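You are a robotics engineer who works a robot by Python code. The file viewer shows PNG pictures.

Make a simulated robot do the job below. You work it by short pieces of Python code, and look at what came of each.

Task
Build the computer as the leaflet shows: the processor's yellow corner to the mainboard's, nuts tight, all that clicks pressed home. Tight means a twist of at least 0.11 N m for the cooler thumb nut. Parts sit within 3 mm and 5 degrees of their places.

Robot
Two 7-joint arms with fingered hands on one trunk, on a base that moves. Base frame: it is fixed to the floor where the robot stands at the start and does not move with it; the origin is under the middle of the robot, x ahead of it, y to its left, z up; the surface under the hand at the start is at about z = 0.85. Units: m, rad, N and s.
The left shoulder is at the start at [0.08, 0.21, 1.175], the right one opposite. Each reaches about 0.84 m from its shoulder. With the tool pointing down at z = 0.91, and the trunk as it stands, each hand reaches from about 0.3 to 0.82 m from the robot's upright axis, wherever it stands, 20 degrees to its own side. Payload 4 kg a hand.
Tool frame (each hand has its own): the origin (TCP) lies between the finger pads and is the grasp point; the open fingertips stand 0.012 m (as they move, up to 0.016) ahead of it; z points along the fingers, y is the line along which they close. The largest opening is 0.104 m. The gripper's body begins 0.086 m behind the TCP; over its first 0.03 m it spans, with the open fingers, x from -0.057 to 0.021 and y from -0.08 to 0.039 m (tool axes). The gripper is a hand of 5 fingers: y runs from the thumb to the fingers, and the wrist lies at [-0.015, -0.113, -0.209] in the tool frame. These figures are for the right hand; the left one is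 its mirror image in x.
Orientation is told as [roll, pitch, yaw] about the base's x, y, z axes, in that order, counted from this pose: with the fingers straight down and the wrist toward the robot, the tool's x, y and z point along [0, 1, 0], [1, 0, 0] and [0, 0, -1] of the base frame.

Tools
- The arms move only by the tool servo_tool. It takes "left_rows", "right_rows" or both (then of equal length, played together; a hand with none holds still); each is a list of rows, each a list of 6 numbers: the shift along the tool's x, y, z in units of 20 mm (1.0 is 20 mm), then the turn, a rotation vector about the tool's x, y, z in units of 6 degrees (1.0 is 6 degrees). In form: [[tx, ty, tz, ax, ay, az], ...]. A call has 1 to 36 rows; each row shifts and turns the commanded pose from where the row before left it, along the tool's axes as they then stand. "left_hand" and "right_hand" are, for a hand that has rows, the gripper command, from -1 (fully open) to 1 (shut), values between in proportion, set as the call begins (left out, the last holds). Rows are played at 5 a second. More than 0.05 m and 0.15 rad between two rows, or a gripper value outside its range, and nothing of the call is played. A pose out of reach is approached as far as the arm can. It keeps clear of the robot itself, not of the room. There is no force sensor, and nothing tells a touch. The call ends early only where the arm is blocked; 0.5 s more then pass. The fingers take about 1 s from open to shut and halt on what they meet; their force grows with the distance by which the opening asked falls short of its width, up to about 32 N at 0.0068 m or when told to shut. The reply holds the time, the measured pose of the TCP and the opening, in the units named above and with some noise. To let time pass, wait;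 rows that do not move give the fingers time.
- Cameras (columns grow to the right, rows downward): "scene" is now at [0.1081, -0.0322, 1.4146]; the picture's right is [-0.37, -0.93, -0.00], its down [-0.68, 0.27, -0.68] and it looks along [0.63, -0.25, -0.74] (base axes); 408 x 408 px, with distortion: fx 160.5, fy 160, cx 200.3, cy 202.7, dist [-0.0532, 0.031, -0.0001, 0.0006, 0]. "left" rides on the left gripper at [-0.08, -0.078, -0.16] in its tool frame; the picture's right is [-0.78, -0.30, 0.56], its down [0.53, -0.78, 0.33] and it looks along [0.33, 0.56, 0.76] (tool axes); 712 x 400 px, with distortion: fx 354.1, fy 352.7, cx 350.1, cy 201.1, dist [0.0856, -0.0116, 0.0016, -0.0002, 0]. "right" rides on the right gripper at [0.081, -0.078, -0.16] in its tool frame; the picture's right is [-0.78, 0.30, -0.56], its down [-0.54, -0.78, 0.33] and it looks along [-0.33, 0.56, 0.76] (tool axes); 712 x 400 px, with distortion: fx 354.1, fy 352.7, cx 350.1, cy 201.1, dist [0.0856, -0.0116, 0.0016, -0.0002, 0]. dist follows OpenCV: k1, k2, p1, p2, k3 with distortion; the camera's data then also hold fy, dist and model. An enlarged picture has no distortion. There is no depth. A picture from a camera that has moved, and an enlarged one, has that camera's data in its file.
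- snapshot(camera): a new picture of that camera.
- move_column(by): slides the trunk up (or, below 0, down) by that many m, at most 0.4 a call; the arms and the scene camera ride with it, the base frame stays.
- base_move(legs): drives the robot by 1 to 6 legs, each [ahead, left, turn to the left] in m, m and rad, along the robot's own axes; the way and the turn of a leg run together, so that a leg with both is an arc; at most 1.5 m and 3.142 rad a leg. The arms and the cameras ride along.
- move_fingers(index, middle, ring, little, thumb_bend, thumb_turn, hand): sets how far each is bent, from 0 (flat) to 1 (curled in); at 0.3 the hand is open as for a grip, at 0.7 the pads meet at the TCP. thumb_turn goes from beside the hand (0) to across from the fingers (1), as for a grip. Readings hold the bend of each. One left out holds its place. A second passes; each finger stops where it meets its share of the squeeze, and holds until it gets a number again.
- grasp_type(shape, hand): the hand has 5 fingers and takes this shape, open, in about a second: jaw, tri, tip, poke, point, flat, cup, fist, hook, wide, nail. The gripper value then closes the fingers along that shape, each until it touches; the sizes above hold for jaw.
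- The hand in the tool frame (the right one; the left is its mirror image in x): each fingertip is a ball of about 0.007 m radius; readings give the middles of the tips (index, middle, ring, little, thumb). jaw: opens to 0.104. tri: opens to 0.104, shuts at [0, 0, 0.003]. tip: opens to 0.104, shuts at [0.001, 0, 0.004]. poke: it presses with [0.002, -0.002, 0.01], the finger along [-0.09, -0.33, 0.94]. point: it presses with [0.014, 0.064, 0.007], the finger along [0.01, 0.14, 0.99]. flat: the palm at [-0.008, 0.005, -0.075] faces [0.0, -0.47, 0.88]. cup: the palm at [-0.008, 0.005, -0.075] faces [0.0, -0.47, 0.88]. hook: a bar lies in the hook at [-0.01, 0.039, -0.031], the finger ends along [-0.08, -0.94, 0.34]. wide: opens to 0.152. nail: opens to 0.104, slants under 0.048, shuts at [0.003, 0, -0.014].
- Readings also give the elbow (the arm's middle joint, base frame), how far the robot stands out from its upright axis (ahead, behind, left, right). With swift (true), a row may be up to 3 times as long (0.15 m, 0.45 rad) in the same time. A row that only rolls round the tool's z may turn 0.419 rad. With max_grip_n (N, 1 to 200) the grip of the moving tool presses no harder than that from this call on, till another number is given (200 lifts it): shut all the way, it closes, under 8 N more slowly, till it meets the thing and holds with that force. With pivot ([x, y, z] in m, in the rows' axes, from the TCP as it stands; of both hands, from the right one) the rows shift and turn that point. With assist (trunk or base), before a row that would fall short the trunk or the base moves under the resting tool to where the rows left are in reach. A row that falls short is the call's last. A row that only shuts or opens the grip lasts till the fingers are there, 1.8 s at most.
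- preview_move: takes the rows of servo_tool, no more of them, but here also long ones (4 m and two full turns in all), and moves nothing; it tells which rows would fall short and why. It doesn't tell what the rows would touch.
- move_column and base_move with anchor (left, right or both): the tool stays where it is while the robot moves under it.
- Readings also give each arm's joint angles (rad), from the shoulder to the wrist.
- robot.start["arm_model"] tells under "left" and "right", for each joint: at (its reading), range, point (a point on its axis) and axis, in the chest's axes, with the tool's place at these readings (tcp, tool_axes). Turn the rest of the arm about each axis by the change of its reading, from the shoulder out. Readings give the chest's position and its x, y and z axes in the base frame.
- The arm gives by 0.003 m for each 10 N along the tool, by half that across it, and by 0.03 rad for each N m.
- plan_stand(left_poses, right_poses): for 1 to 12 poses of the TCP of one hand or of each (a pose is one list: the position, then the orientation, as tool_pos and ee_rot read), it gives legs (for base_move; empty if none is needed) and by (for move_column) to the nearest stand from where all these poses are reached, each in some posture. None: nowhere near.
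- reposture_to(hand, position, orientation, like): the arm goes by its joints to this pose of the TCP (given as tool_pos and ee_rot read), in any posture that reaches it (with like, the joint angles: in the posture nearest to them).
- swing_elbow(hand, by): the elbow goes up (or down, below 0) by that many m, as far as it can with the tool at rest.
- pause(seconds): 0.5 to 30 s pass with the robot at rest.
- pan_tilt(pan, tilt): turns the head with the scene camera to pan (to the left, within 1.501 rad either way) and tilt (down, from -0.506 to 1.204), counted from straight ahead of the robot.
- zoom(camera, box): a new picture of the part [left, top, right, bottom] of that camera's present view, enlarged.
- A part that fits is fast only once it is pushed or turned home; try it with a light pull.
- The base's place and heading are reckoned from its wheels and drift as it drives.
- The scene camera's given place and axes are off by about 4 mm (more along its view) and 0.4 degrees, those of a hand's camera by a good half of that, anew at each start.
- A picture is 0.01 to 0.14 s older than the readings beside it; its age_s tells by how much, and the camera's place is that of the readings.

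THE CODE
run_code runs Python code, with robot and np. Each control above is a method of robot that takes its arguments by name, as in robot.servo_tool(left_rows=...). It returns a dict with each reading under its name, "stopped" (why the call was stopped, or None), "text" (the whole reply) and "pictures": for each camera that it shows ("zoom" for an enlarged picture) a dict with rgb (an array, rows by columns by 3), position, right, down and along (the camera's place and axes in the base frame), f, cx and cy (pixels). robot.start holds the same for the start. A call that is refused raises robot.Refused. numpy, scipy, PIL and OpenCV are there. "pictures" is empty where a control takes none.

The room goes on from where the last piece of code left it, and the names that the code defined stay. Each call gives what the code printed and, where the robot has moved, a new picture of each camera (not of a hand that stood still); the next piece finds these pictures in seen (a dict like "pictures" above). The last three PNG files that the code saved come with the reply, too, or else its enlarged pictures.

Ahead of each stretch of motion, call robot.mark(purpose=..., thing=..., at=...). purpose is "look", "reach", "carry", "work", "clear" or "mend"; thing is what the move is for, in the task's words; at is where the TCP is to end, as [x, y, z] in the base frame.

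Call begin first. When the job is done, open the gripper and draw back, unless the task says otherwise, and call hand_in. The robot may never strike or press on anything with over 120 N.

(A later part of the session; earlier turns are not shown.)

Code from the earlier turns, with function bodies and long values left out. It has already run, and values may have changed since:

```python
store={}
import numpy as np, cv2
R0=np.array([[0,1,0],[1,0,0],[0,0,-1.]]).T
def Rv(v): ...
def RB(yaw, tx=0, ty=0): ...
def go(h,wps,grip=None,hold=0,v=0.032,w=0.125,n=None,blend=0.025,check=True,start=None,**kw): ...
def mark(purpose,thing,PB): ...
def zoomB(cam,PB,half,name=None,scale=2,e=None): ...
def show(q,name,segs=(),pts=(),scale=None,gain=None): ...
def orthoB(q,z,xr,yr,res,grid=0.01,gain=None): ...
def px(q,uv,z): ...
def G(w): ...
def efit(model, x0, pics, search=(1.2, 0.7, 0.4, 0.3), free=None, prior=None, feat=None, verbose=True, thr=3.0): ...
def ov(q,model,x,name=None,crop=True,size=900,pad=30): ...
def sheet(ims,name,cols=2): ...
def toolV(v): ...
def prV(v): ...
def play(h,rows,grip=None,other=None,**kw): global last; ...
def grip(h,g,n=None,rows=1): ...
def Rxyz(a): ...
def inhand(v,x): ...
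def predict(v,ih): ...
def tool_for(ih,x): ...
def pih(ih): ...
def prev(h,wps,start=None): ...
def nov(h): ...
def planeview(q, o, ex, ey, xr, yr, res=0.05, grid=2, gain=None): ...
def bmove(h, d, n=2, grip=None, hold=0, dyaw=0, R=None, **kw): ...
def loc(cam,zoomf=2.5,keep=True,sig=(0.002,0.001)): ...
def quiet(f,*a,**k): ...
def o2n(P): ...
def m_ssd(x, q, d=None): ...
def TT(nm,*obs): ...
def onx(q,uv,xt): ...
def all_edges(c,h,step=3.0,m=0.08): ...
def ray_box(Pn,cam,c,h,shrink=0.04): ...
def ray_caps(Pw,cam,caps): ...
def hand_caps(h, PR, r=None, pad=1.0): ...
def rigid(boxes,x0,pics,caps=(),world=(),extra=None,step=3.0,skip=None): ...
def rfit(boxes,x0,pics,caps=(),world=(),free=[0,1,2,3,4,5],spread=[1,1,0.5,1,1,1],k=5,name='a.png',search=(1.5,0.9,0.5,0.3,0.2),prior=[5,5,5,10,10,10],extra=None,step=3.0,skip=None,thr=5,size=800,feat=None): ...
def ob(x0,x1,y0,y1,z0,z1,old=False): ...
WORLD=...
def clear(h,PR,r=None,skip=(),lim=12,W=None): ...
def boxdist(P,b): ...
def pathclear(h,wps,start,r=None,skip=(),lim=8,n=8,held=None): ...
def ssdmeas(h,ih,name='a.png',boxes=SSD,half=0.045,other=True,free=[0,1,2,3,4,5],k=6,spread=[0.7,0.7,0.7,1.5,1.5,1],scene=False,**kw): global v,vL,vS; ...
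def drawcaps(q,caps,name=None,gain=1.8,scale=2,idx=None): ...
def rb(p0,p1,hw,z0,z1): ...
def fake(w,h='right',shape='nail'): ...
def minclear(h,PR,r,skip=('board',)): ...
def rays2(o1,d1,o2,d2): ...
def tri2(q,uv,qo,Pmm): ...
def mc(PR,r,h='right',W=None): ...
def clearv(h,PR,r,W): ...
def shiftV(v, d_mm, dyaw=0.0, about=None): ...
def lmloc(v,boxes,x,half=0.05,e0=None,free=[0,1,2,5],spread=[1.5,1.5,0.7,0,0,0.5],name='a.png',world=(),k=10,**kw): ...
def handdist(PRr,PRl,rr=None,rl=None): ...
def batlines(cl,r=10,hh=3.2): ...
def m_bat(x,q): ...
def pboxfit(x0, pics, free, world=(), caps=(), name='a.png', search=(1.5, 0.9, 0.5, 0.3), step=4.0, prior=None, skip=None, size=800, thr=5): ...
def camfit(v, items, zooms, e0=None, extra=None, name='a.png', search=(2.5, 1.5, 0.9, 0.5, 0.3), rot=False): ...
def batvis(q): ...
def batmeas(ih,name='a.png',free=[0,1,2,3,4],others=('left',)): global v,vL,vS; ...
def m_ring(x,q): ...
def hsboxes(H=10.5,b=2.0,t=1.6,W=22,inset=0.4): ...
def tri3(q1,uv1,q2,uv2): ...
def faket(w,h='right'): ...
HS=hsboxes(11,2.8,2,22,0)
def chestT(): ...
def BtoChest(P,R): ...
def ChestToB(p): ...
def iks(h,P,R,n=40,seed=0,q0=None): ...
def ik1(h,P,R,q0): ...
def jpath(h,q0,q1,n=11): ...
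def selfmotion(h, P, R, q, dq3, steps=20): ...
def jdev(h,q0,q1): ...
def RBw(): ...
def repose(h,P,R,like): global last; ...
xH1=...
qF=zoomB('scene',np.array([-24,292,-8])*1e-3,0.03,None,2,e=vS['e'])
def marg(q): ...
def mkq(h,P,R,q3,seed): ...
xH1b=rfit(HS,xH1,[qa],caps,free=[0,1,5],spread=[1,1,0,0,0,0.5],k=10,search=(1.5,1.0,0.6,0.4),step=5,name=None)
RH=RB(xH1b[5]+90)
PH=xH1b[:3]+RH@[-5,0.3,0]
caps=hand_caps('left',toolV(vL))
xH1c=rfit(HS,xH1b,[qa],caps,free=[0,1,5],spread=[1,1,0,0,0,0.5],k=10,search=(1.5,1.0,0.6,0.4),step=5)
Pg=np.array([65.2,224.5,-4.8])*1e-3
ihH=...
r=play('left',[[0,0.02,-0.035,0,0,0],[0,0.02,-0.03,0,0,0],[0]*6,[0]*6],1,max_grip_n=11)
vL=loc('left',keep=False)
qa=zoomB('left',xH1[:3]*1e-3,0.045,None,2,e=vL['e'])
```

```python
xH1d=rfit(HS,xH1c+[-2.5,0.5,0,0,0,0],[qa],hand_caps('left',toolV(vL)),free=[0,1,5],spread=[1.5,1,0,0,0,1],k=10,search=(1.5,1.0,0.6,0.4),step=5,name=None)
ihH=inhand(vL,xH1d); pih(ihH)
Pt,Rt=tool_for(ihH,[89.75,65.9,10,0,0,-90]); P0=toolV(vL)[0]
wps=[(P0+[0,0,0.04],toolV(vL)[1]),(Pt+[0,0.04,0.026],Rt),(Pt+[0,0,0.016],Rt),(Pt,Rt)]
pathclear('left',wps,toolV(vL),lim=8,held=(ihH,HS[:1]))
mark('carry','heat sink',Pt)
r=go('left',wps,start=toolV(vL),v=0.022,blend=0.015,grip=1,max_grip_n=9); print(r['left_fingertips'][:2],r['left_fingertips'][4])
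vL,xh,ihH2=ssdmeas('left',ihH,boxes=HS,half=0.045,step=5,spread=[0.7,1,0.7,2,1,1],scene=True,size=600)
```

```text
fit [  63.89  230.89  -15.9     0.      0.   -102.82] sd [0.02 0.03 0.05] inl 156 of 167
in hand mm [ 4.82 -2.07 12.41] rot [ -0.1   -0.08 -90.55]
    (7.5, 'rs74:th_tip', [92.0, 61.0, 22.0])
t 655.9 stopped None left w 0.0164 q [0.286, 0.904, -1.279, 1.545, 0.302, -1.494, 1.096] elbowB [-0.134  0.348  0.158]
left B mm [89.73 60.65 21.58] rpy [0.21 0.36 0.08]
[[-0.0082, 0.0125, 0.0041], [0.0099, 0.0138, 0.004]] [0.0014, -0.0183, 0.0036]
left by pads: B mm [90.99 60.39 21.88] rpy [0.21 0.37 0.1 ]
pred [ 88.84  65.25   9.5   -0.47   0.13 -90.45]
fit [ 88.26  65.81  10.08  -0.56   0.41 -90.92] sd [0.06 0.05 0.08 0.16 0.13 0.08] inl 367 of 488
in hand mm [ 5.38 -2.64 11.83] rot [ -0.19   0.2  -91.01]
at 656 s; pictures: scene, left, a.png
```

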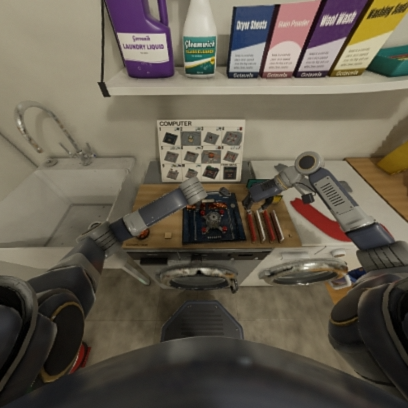

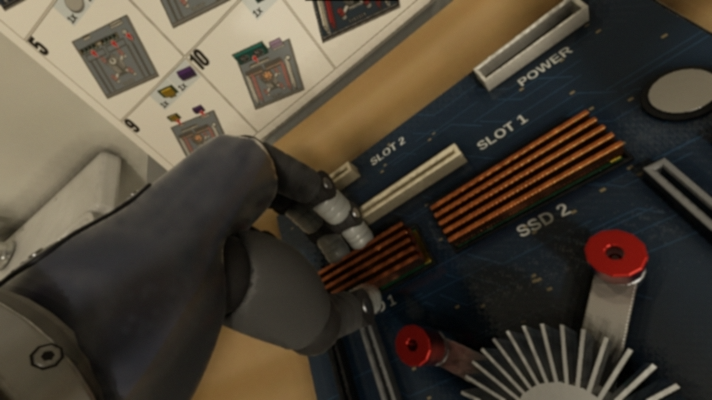

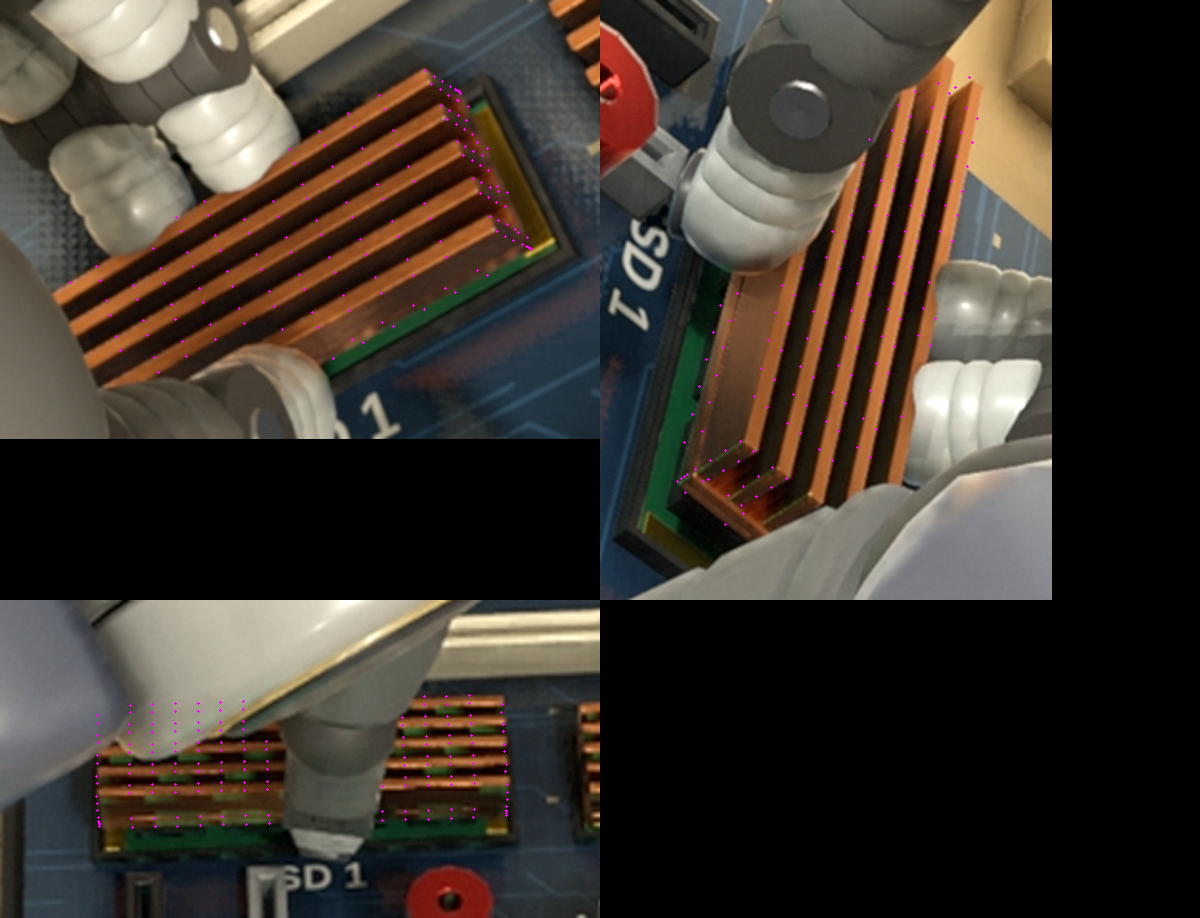

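```python
Rv_=toolV(vL)[1]; P0=toolV(vL)[0]; R1=Rv(np.radians([0,0,0.8]))@Rv_
r=go('left',[(P0+np.array([1.4,0,-3.5])*1e-3,R1),(P0+np.array([1.4,0,-7.8])*1e-3,R1)],start=toolV(vL),n=5,blend=0.002); print(r['left_fingertips'][:2],r['left_fingertips'][4])
vL,xh,ihH3=ssdmeas('left',ihH2,boxes=HS,half=0.045,step=5,spread=[0.5,0.7,0.5,1,1,0.5],scene=True,size=600); print(clear('left',toolV(vL),lim=6))
```

```text
t 657.1 stopped None left w 0.0164 q [0.281, 0.892, -1.285, 1.531, 0.278, -1.484, 1.115] elbowB [-0.136  0.344  0.157]
left B mm [91.01 59.35 16.78] rpy [ 0.2  -0.09  1.17]
[[-0.0082, 0.0125, 0.0041], [0.0088, 0.0142, 0.0031]] [0.0014, -0.0183, 0.0036]
left by pads: B mm [92.61 60.19 16.59] rpy [ 0.19 -0.1   1.11]
pred [ 89.88  65.56   4.77  -0.09   0.39 -89.91]
fit [ 89.87  65.65   5.03  -0.05   0.29 -90.09] sd [0.06 0.05 0.08 0.16 0.13 0.09] inl 348 of 472
in hand mm [ 5.47 -2.66 11.57] rot [ -0.15   0.1  -91.2 ]
['board:th_tip 4.5', 'slot1:mid_tip 5.3', 'rs74:th_tip 3.5']
at 657 s; pictures: scene, left, a.png
```

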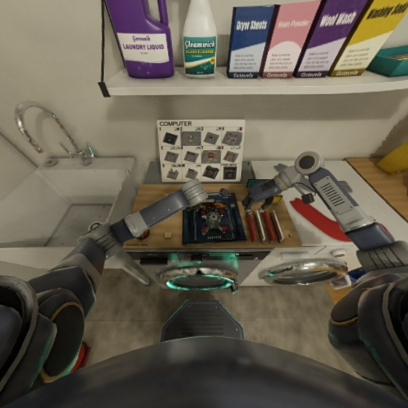

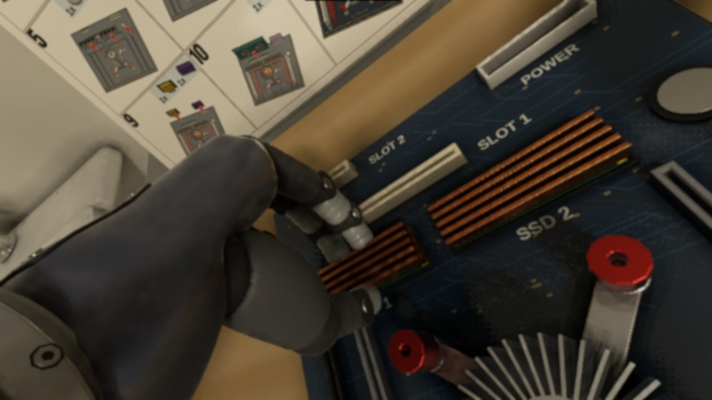

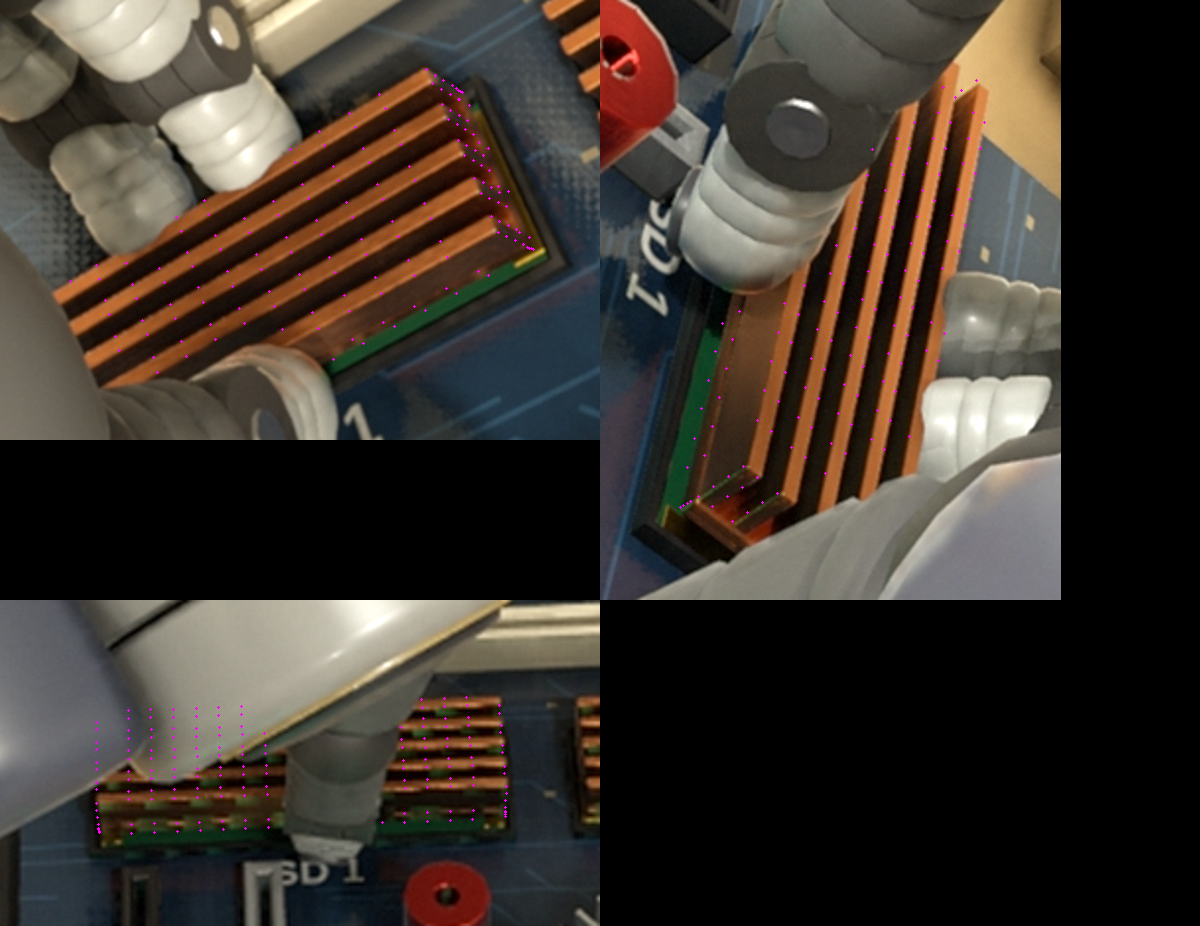

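```python
Rv_=toolV(vL)[1]
r=bmove('left',[-0.1,0.1,-2.4],n=2,R=Rv_)
mark('clear','heat sink',np.array([88,62,55])*1e-3)
r=play('left',[[0]*6]+[list(np.r_[np.array(d)@Rv_/20,0,0,0]) for d in ([-1,0,0],[-1.3,0,0],[0,0,3],[0,0,8],[0,0,12],[0,0,10],[0,0,5])],G(0.027))
vL=loc('left',keep=False); prV(vL); vR=quiet(loc,'right',keep=False); vS=quiet(loc,'scene',keep=False)
pics=[zoomB(c,np.array([90,66,9])*1e-3,0.045,None,2,e=vv['e']) for c,vv in (('left',vL),('right',vR))]
caps=hand_caps('right',toolV(vR))+hand_caps('left',toolV(vL))
x=rfit(HS,[89.8,65.8,3.4,0,0,-90],pics,caps,free=[0,1,2,5],spread=[0.5,0.5,0.5,0,0,0.3],k=6,search=(1.0,0.6,0.4,0.25),step=4,size=600)
def fanlines(cl,ro,ri,H,hub=10.5,hz=None):
    a=np.arctan2(cl[1],cl[0]); t=np.linspace(0,2*np.pi,49)[:-1]; c=lambda r,z,t:np.c_[r*np.cos(t),r*np.sin(t),np.full(len(t),z)]
    return [c(ro,H,t),c(ri,H,t),c(ro,0,a+np.linspace(-1.25,1.25,20)),c(hub,H if hz is None else hz,t[::2])]
def m_fan0(x,q): return [l+np.r_[x[:2],-15.9] for l in fanlines(q['position']*1e3-np.r_[x[:2],-15.9],x[2],x[3],x[4],x[5],x[6])]
c0=px(qF,(412,385),-0.003)*1e3; print(c0)
xf=efit(m_fan0,np.array([c0[0],c0[1],28,26,13,10.5,13]),[qF],search=(2,1.2,0.7,0.4),prior=[3,3,2,2,3,2,3]); ov(qF,m_fan0,xf,'b.png',size=700)
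```

```text
t 657.6 stopped None left w 0.0165 q [0.283, 0.89, -1.285, 1.529, 0.276, -1.482, 1.115] elbowB [-0.137  0.347  0.154]
left B mm [91.69 60.15 15.98] rpy [ 0.09 -0.13  1.24]
t 660.3 stopped None left w 0.0271 q [0.271, 0.953, -1.243, 1.587, 0.333, -1.573, 1.105] elbowB [-0.125  0.347  0.172]
left B mm [89.33 60.39 51.25] rpy [ 0.24 -0.1   1.16]
left pads 19 rms 1.89 e [ 0.86  1.19  0.98 -1.03  0.18  0.18]
left by pads: B mm [89.66 61.12 51.55] rpy [ 0.2  -0.08  1.07]
fit [ 89.73  65.94   4.12   0.     0.   -90.12] sd [0.03 0.04 0.05 0.03] inl 419 of 505
[-18.8   293.115  -3.   ]
fit [-18.08 292.85  29.36  26.8   13.99  10.81  13.42] sd [0.09 0.07 0.04 0.04 0.17 0.05 0.19] n 140 inl 138
at 660 s; pictures: scene, left, a.png, b.png
```

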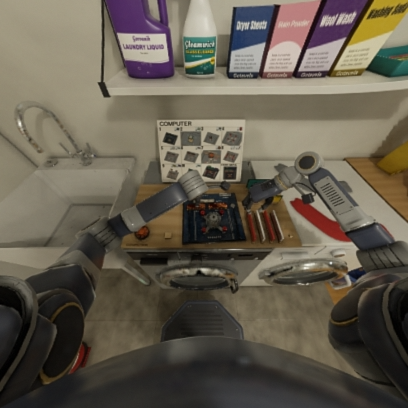

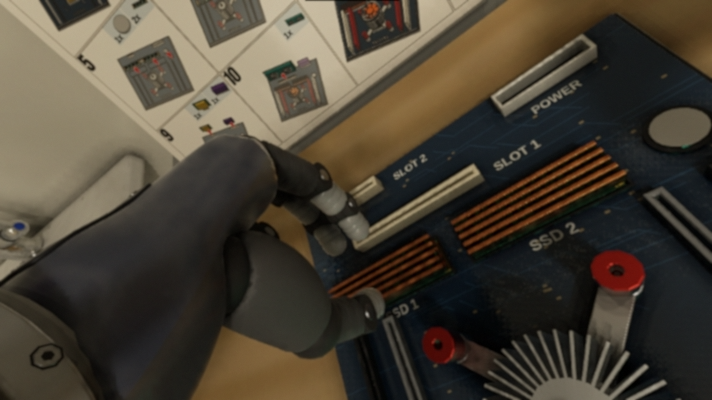

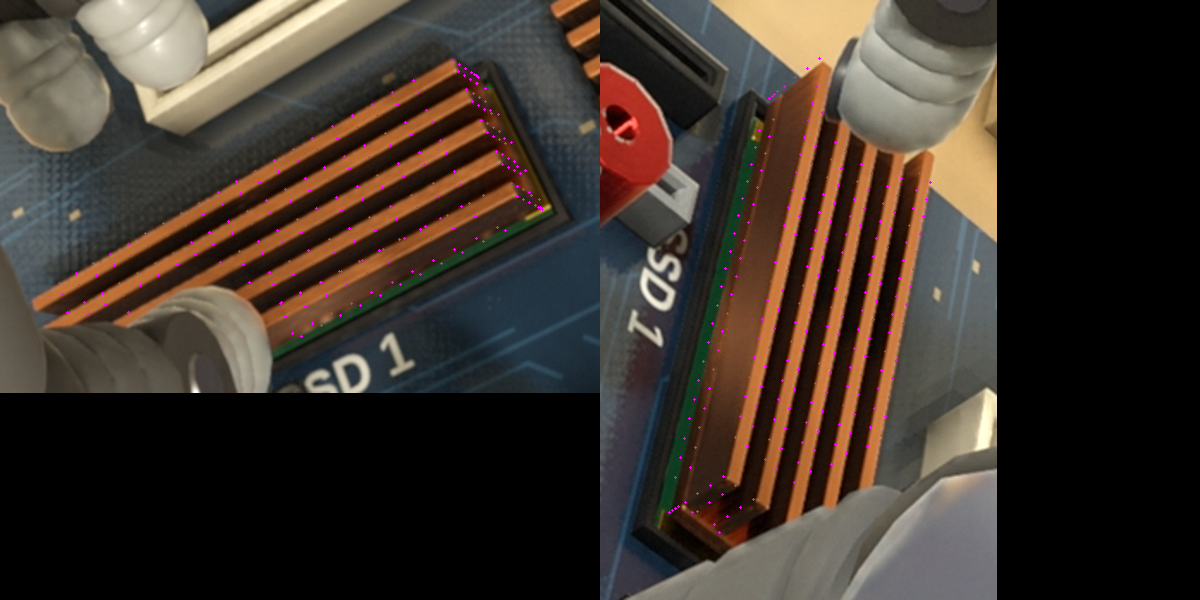

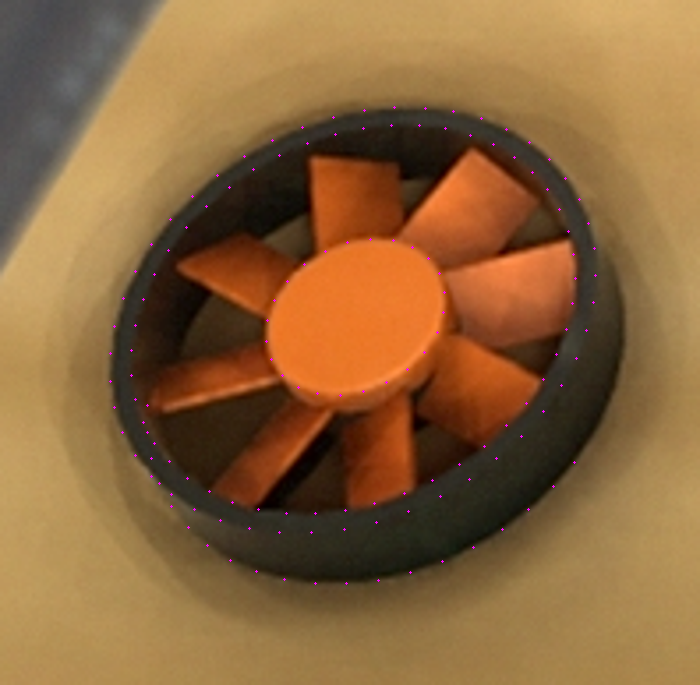

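```python
WORLD['hs1']=ob(78.7,100.7,26,106,0,14.4)
o=np.array([289.18,132.29,-15.35]); ex=np.array([327.24,29.79,59.43])-[332.31,129.85,60.44]; ex[2]=0; ex/=np.linalg.norm(ex); ey=np.array([332.31,129.85,60.44])-o; ey-=ex*(ey@ex); ey/=np.linalg.norm(ey)
qlf=zoomB('scene',(o+ex*252+ey*25)*1e-3,0.02,None,2,e=vS['e'])
ims=[planeview(q,o,ex,ey,(215,290),(0,75),res=0.11,grid=100,gain=1.8) for q in (store['L_leaf'],qlf)]
ims.append(orthoB(qF,-0.009,(-0.053,0.017),(0.258,0.328),0.0001,grid=0.005,gain=1.6))
sheet(ims,'a.png',cols=3)
def m_peg(x,q):
    c=np.array([x[0],x[1],0.]); cl=q['position']*1e3-c; a=np.arctan2(cl[1],cl[0]); t=np.linspace(0,2*np.pi,37)[:-1]; cc=lambda r,z,t:c+np.c_[r*np.cos(t),r*np.sin(t),np.full(len(t),z)]
    L=[cc(x[2],x[3],a+np.linspace(-1.3,1.3,14)),cc(x[5],x[4],a+np.pi+np.linspace(-0.9,0.9,10)),cc(x[6],x[3],a+np.linspace(-2.3,2.3,40))]
    for s_ in (1,-1): L.append(np.array([cc(x[2],z,np.array([a+s_*np.pi/2]))[0] for z in np.linspace(x[3]+0.7,x[4]-2,6)]))
    return L
pp=[store['R_peg'],store['L_peg'],store['L_peg2']]
xp=efit(m_peg,np.array([0,0,4,54.3,62,3,12.5]),pp,search=(1.2,0.7,0.4,0.3)); sheet([ov(p,m_peg,xp,size=560) for p in pp],'b.png',cols=3)
```

```text
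fit [-0.63 -0.39  3.86 54.63 62.7   2.9  13.83] sd [0.01 0.02 0.01 0.01 0.04 0.06 0.01] n 213 inl 143
at 660 s; pictures: b.png
```

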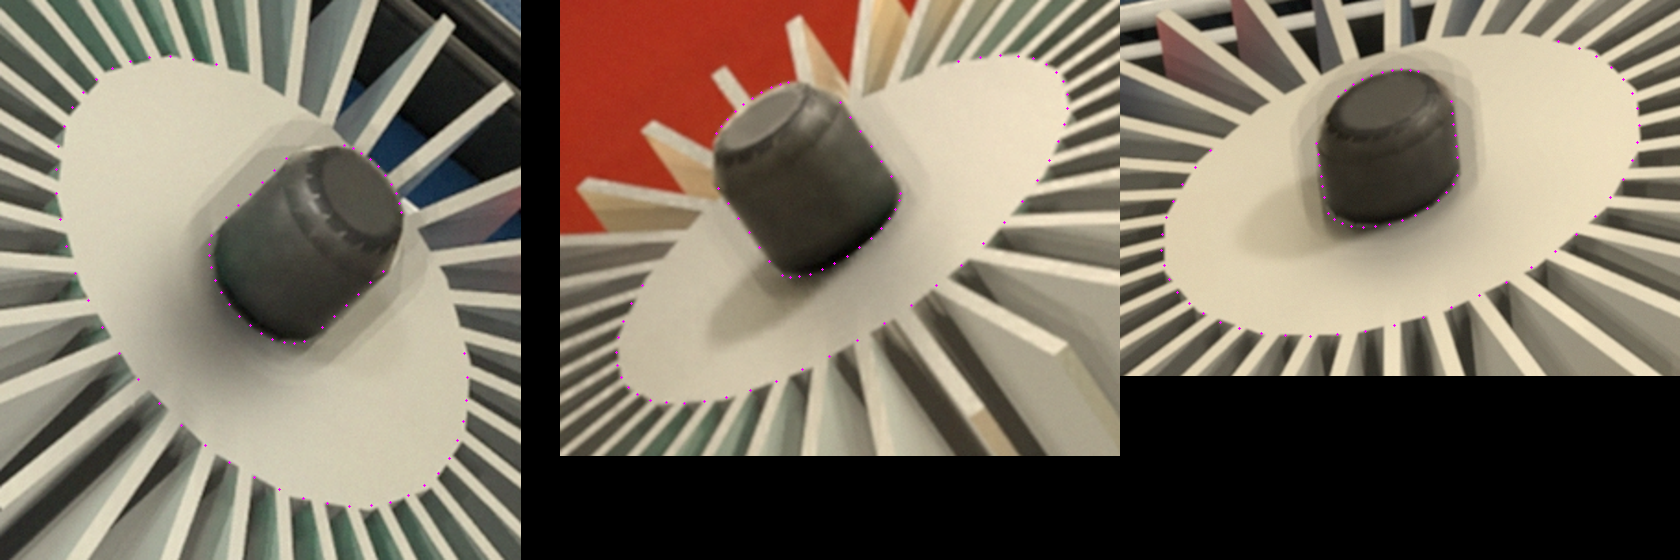

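```python
print([i.size for i in ims]); sheet([i.resize((520,520)) for i in ims],'c.png',cols=3)
```

```text
[(682, 682), (682, 682), (700, 700)]
at 660 s; pictures: c.png
```

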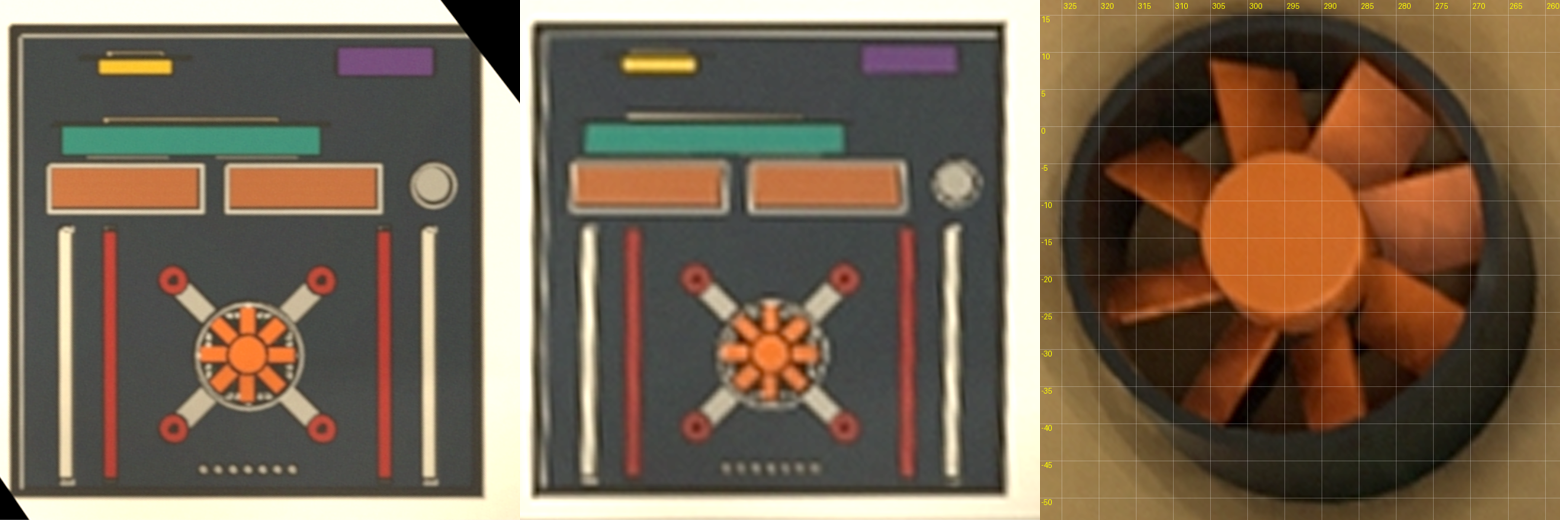

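```python
RF=RB(-42); PF=np.array([-18.1,292.85,-2.3])+RF@[0,1.0,0]
wps=[(np.array([70,130,62])*1e-3,RB(-8)),((PF+[6,-12,55])*1e-3,RF),((PF+[0,0,24])*1e-3,RF)]
pathclear('left',wps,toolV(vL),r=faket(0.072,'left'),lim=8)
txt=prev('left',wps+[(PF*1e-3,RF),((PF+[0,-30,90])*1e-3,RF),(np.array([0,0,95])*1e-3,RB(-53.6)),(np.array([0,0,62])*1e-3,RB(-53.6))],toolV(vL)); print(txt)
if 'every row' in txt:
    mark('reach','fan',PF*1e-3)
    r=go('left',wps,start=toolV(vL),grip=G(0.072),v=0.028); print(r['left_fingertips'])
    vL=loc('left',keep=False); prV(vL)
    qa=zoomB('left',np.array([-18,293,-8])*1e-3,0.045,None,2,e=vL['e']); drawcaps(qa,hand_caps('left',toolV(vL),pad=0),'b.png',gain=1.6,idx=[0,1,3,4,12,13])
```

```text
every row is in reach
t 663.2 stopped None left w 0.072 q [1.545, 0.834, -1.573, 1.934, 1.11, -1.211, -0.387] elbowB [-0.361  0.498  0.146]
left B mm [-17.64 293.87  18.72] rpy [ -0.37   0.07 -41.9 ]
[[-0.0078, 0.0428, 0.004], [0.0096, 0.0431, 0.0043], [0.0249, -0.0072, -0.056], [0.0363, -0.0086, -0.0617], [-0.0005, -0.0443, 0.0029]]
left pads 5 rms 0.47 e [ 0.01  0.37 -0.56 -1.03 -1.04  0.5 ]
left by pads: B mm [-16.4  293.21  19.21] rpy [ -0.41   0.07 -41.88]
at 663 s; pictures: scene, left, b.png
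```

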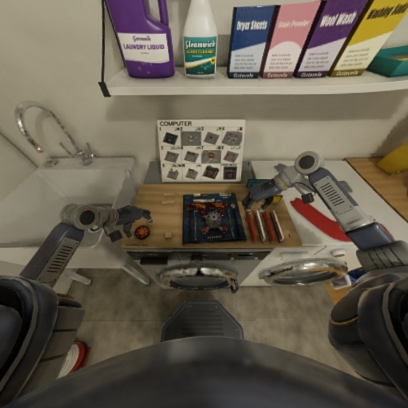

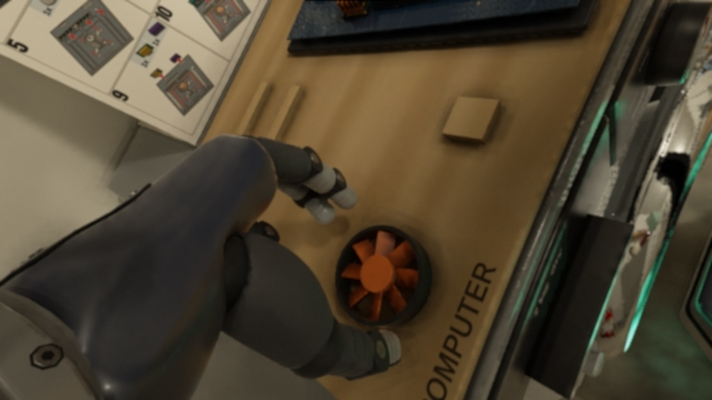

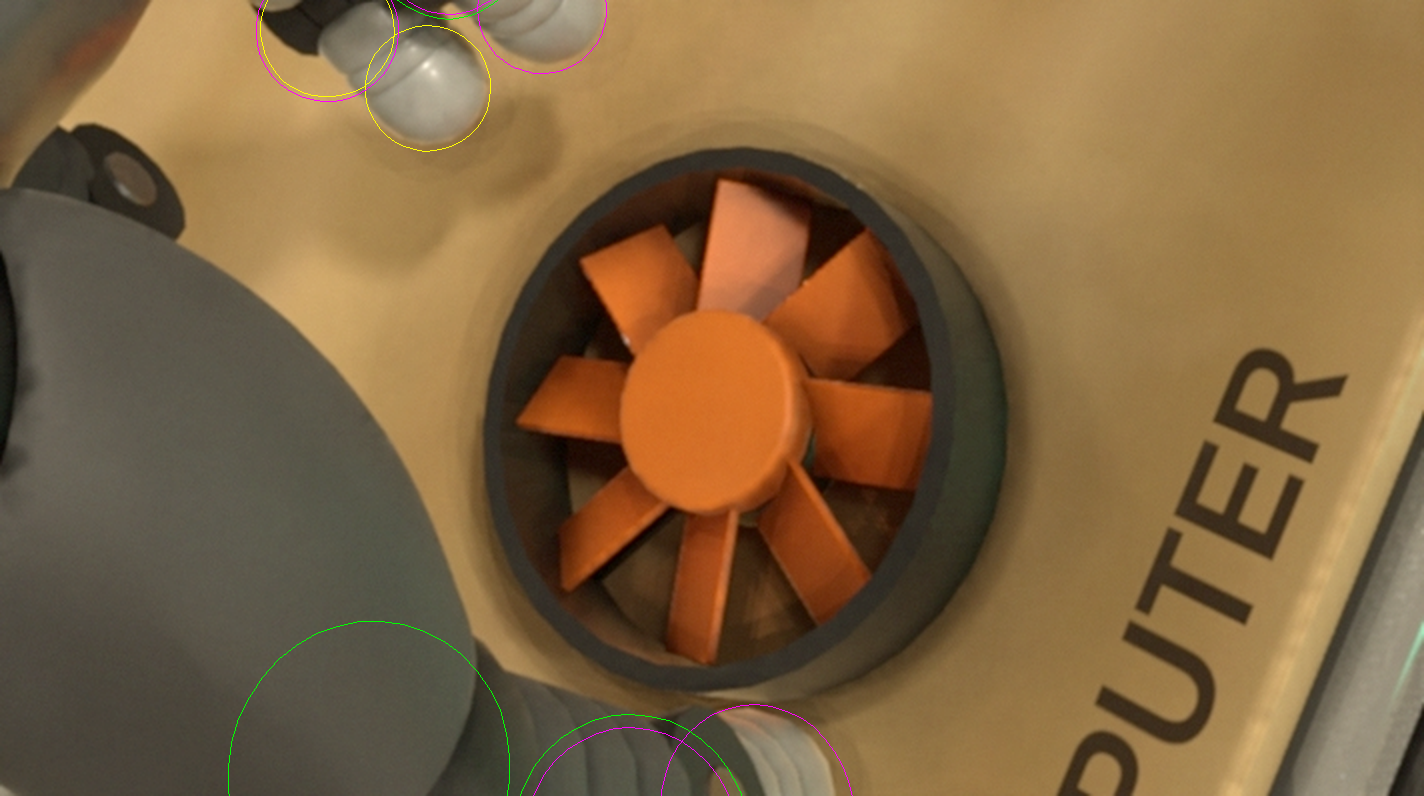

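```python
xf=efit(m_fan0,xf,[qF,qa],search=(1.5,1.0,0.6,0.4),prior=[3,3,2,2,3,2,3]); 
def bladelines(ph,zc,w,pit,r1=25.5):
    L=[]
    for k in range(8):
        a=np.radians(ph+45*k); er=np.array([np.cos(a),np.sin(a),0]); et=np.array([-np.sin(a),np.cos(a),0]); u=np.cos(np.radians(pit))*et+np.sin(np.radians(pit))*np.array([0,0,1.])
        L.append(np.array([er*r+u*w/2*np.sign(pit)+[0,0,zc] for r in np.linspace(13,r1-2,7)]))
    return L
best=None
for pit in (35,-35):
  for ph in (6,11,16):
    mb=lambda x,q:[l+np.r_[xf[:2],-15.9] for l in bladelines(x[0],x[1],x[2],pit)]
    x=efit(mb,np.array([ph,8.5,12.]),[qF,qa],search=(2,1.2,0.7,0.4),verbose=False,prior=[10,3,4]); print(pit,ph,np.round(x,1),efit.inl)
    if best is None or efit.inl>best[0]: best=(efit.inl,pit,x)
pit=best[1]; BL=best[2]; mb=lambda x,q:[l+np.r_[xf[:2],-15.9] for l in bladelines(x[0],x[1],x[2],pit)]+m_fan0(xf,q)
sheet([ov(p,mb,BL,size=700) for p in (qF,qa)],'a.png')
```

```text
fit [-17.98 292.97  29.38  26.85  13.87  10.9   13.25] sd [0.05 0.02 0.02 0.03 0.09 0.03 0.11] n 270 inl 261
35 6 [-7.9  4.6 26.7] 48
35 11 [14.   7.2 11.8] 115
35 16 [14.   7.2 11.8] 115
-35 6 [2.1 8.8 8.9] 40
-35 11 [15.8  6.6 17. ] 40
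-35 16 [23.3  5.4 16.5] 45
at 663 s; pictures: a.png
```

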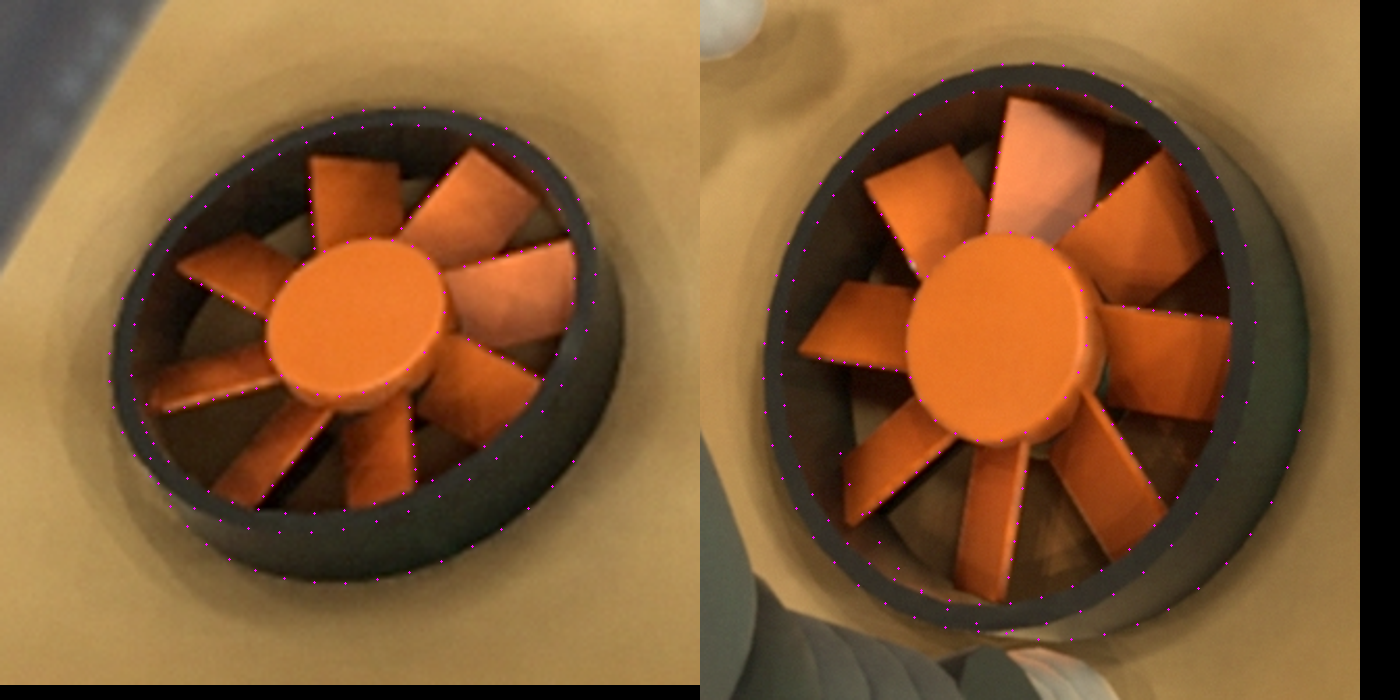

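```python
def m_fan(x,q,vis=None):
    R=Rxyz(x[3:6]); cl=(q['position']*1e3-x[:3])@R
    return fanlines(cl,29.38,26.85,13.9,10.9,13.25)+bladelines(0,7.2,11.8,35)
def genmeas(h,ih,lines,cams,half=0.04,free=[0,1,2,3,4,5],name='a.png',search=(1.5,0.9,0.5,0.3),size=620,prior=[4,4,4,8,8,10],vv=None,world=(),thr=5):
    vv=vv or quiet(loc,h,keep=False); prV(vv); x0=predict(vv,ih); caps=hand_caps(h,toolV(vv)); pics=[]; VV={h:vv}
    for c in cams:
        if c not in VV:
            VV[c]=quiet(loc,c,keep=False)
            if c!='scene': caps=caps+hand_caps(c,toolV(VV[c]))
    R=Rxyz(x0[3:6]); vis={}
    for c in cams:
        q=zoomB(c,x0[:3]*1e-3+[0,0,0.005],half,None,2,e=VV[c]['e']); cam=q['position']*1e3; ls=[]
        for l in lines(x0,q):
            Pw=l@R.T+x0[:3]; hid=ray_caps(Pw,cam,caps)
            for cc,hh in world: hid|=ray_box(Pw,cam,cc,hh,-0.3)
            idx=np.where(~hid)[0]
            for g in np.split(idx,np.where(np.diff(idx)>1)[0]+1):
                if len(g)>1: ls.append(l[g])
        vis[id(q['rgb'])]=ls
        if ls: pics.append(q)
    model=lambda x,q:[l@Rxyz(x[3:6]).T+x[:3] for l in vis[id(q['rgb'])]]
    print('pred',np.round(x0,2)); x=efit(model,x0,pics,search=search,free=free,prior=prior,thr=thr); ih2=inhand(vv,x); pih(ih2)
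    if name: sheet([ov(p,model,x,size=size,pad=50) for p in pics],name,cols=min(3,len(pics)))
    genmeas.pics=pics; genmeas.VV=VV
    return vv,x,ih2
xfan=np.array([xf[0],xf[1],-15.9,0,0,14.0])
PF=np.array([xf[0],xf[1],-2.6])+RF@[0,1.0,0]
r=go('left',[(PF*1e-3,RF)],start=toolV(vL),n=5)
r=grip('left',1,14); print(r['left_fingertips'])
ve=vL['e'].copy(); vL=nov('left'); vL['e']=ve
vL,xfan2,ihF=genmeas('left',inhand(vL,xfan),m_fan,['left'],vv=vL,free=[0,1,5],search=(3,2,1,0.5,0.3))
```

```text
t 664.7 stopped None left w 0.072 q [1.585, 0.791, -1.637, 1.909, 1.073, -1.168, -0.438] elbowB [-0.367  0.49   0.141]
left B mm [-19.34 292.36  -2.18] rpy [ -0.07  -0.06 -42.29]
t 666.0 stopped None left w 0.0528 q [1.583, 0.791, -1.637, 1.909, 1.073, -1.168, -0.438] elbowB [-0.367  0.49   0.141]
left B mm [-19.29 292.18  -2.07] rpy [ -0.09  -0.09 -42.3 ]
   tips [-0.0093, 0.0285, 0.0045] [0.0075, 0.0327, 0.0042] [-0.0005, -0.0367, 0.0029]
[[-0.0093, 0.0285, 0.0045], [0.0075, 0.0327, 0.0042], [0.0249, -0.0072, -0.056], [0.0363, -0.0086, -0.0617], [-0.0005, -0.0367, 0.0029]]
left by pads: B mm [-18.05 291.51  -1.58] rpy [ -0.12  -0.09 -42.28]
pred [-17.98 292.97 -15.9    0.     0.    14.  ]
fit [-18.67 294.74 -15.9    0.     0.    14.07] sd [0.02 0.02 0.06] n 129 inl 121
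in hand mm [ 2.01 -2.65 14.32] rot [ 0.14 -0.05 56.35]
at 666 s; pictures: scene, left, a.png
```

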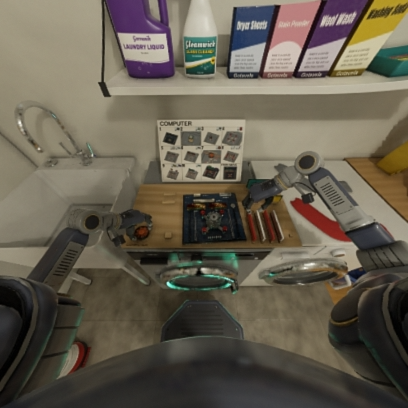

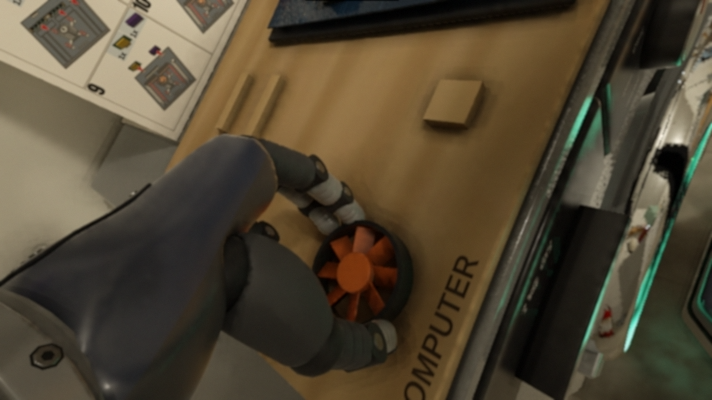

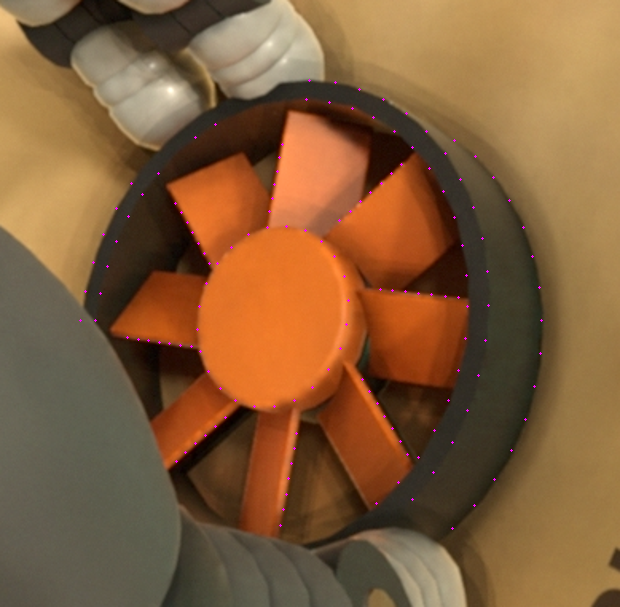

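```python
PEG=np.array([-0.63,-0.39])
Pt,Rt=tool_for(ihF,[PEG[0],PEG[1],69,0,0,0]); P0=toolV(vL)[0]
wps=[(P0+[0,-0.004,0.045],toolV(vL)[1]),(np.array([-12,180,100])*1e-3,RB(-48)),(Pt+[0,0.02,0.02],Rt),(Pt,Rt)]
print(np.round(Pt*1e3,1)); pathclear('left',wps,toolV(vL),lim=8); print(handdist(toolV(vR),(Pt,Rt)))
mark('carry','fan',Pt)
r=go('left',wps,start=toolV(vL),v=0.026,blend=0.02); print(r['left_fingertips'][:2],r['left_fingertips'][4])
vL,xfan,ihF2=genmeas('left',ihF,m_fan,['left','right','scene'],search=(2.5,1.5,0.9,0.5,0.3))
```

```text
[-0.8 -3.7 83.3]
(np.float64(51.7), 5, 5)
t 669.6 stopped None left w 0.0489 q [0.382, 1.061, -1.326, 1.756, 0.897, -1.258, 0.311] elbowB [-0.117  0.38   0.195]
left B mm [-0.22 -4.23 83.64] rpy [ -0.12   0.27 -55.97]
[[-0.0098, 0.0291, 0.0033], [0.0087, 0.032, 0.0039]] [-0.0003, -0.035, 0.003]
left by pads: B mm [ 0.27 -4.43 83.48] rpy [ -0.02   0.25 -56.08]
pred [ 0.42 -1.06 69.17  0.34  0.11  0.27]
fit [ 0.58 -2.36 69.78 -0.27  1.6   1.1 ] sd [0.03 0.02 0.02 0.05 0.07 0.05] n 307 inl 274
in hand mm [ 1.41 -1.48 13.71] rot [-0.47  1.45 57.17]
at 670 s; pictures: scene, left, a.png
```

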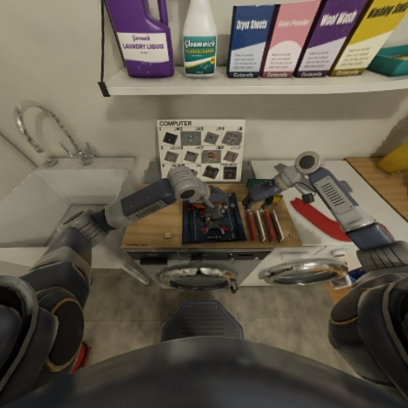

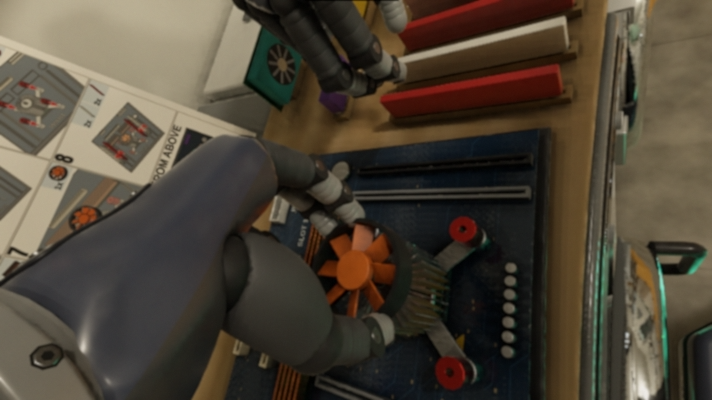

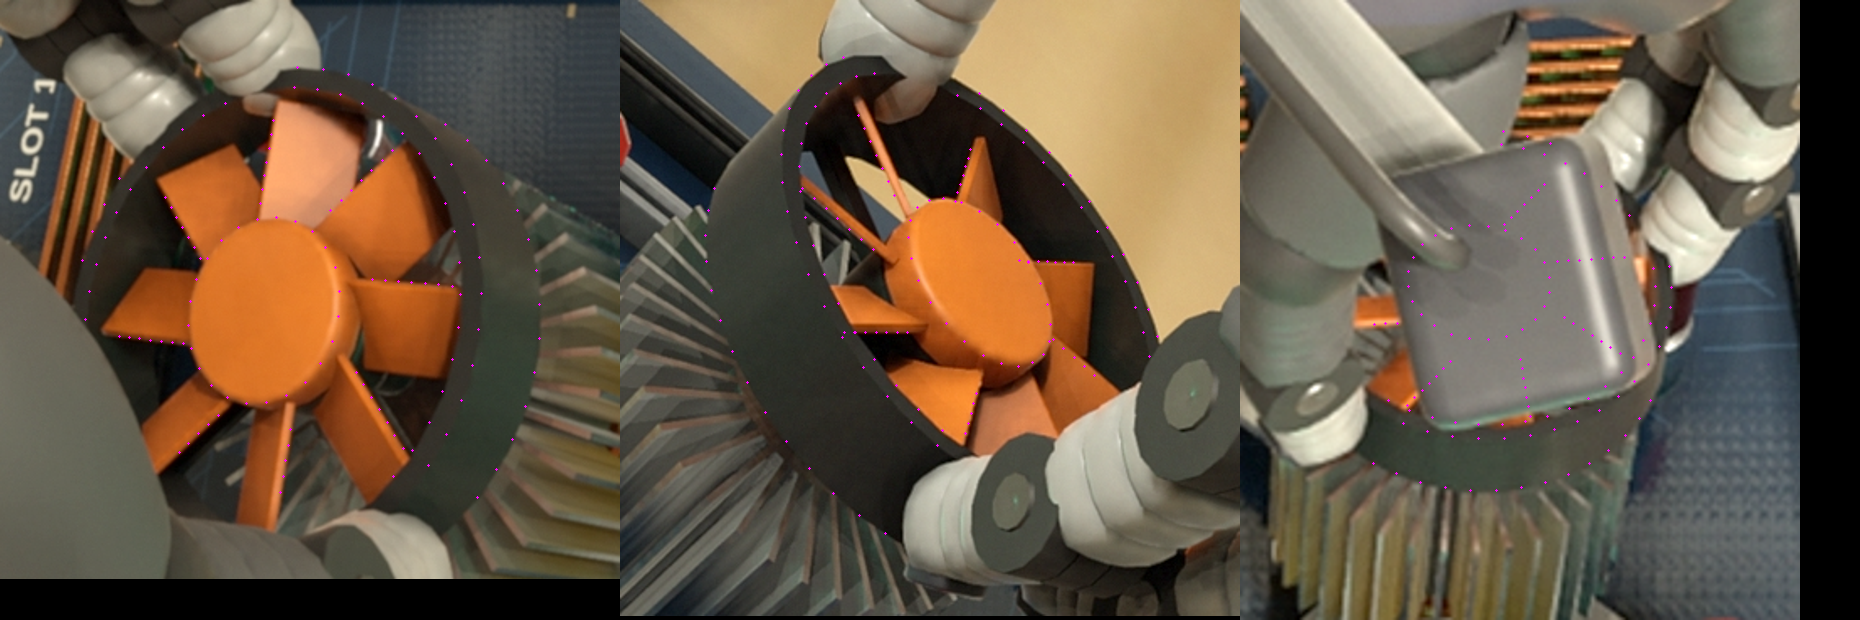

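```python
Pt,Rt=tool_for(ihF2,[PEG[0],PEG[1],64.3,0,0,0])
r=go('left',[(Pt+[0,0,0.002],Rt),(Pt,Rt)],start=toolV(vL),n=4,blend=0.001,grip=1,max_grip_n=8); print(r['left_fingertips'][:2],r['left_fingertips'][4])
vL,xfan,ihF3=genmeas('left',ihF2,m_fan,['left','right'],search=(2,1.2,0.7,0.4,0.3))
```

```text
t 671.3 stopped None left w 0.0505 q [0.407, 1.04, -1.351, 1.777, 0.869, -1.234, 0.284] elbowB [-0.122  0.379  0.194]
left B mm [-3.19 -3.55 78.29] rpy [  1.24  -0.6  -57.49]
[[-0.0079, 0.0287, 0.0041], [0.0089, 0.0326, 0.0038]] [0.0, -0.036, 0.0024]
left by pads: B mm [-1.91 -2.75 77.04] rpy [  1.4   -0.68 -57.51]
pred [-1.14 -0.7  63.36 -0.28 -0.09 -0.33]
fit [-1.51 -0.22 63.7   0.15 -0.85 -0.08] sd [0.03 0.02 0.02 0.06 0.08 0.05] n 248 inl 223
in hand mm [ 1.37 -2.08 13.35] rot [-0.03  0.7  57.42]
at 671 s; pictures: scene, left, a.png
```

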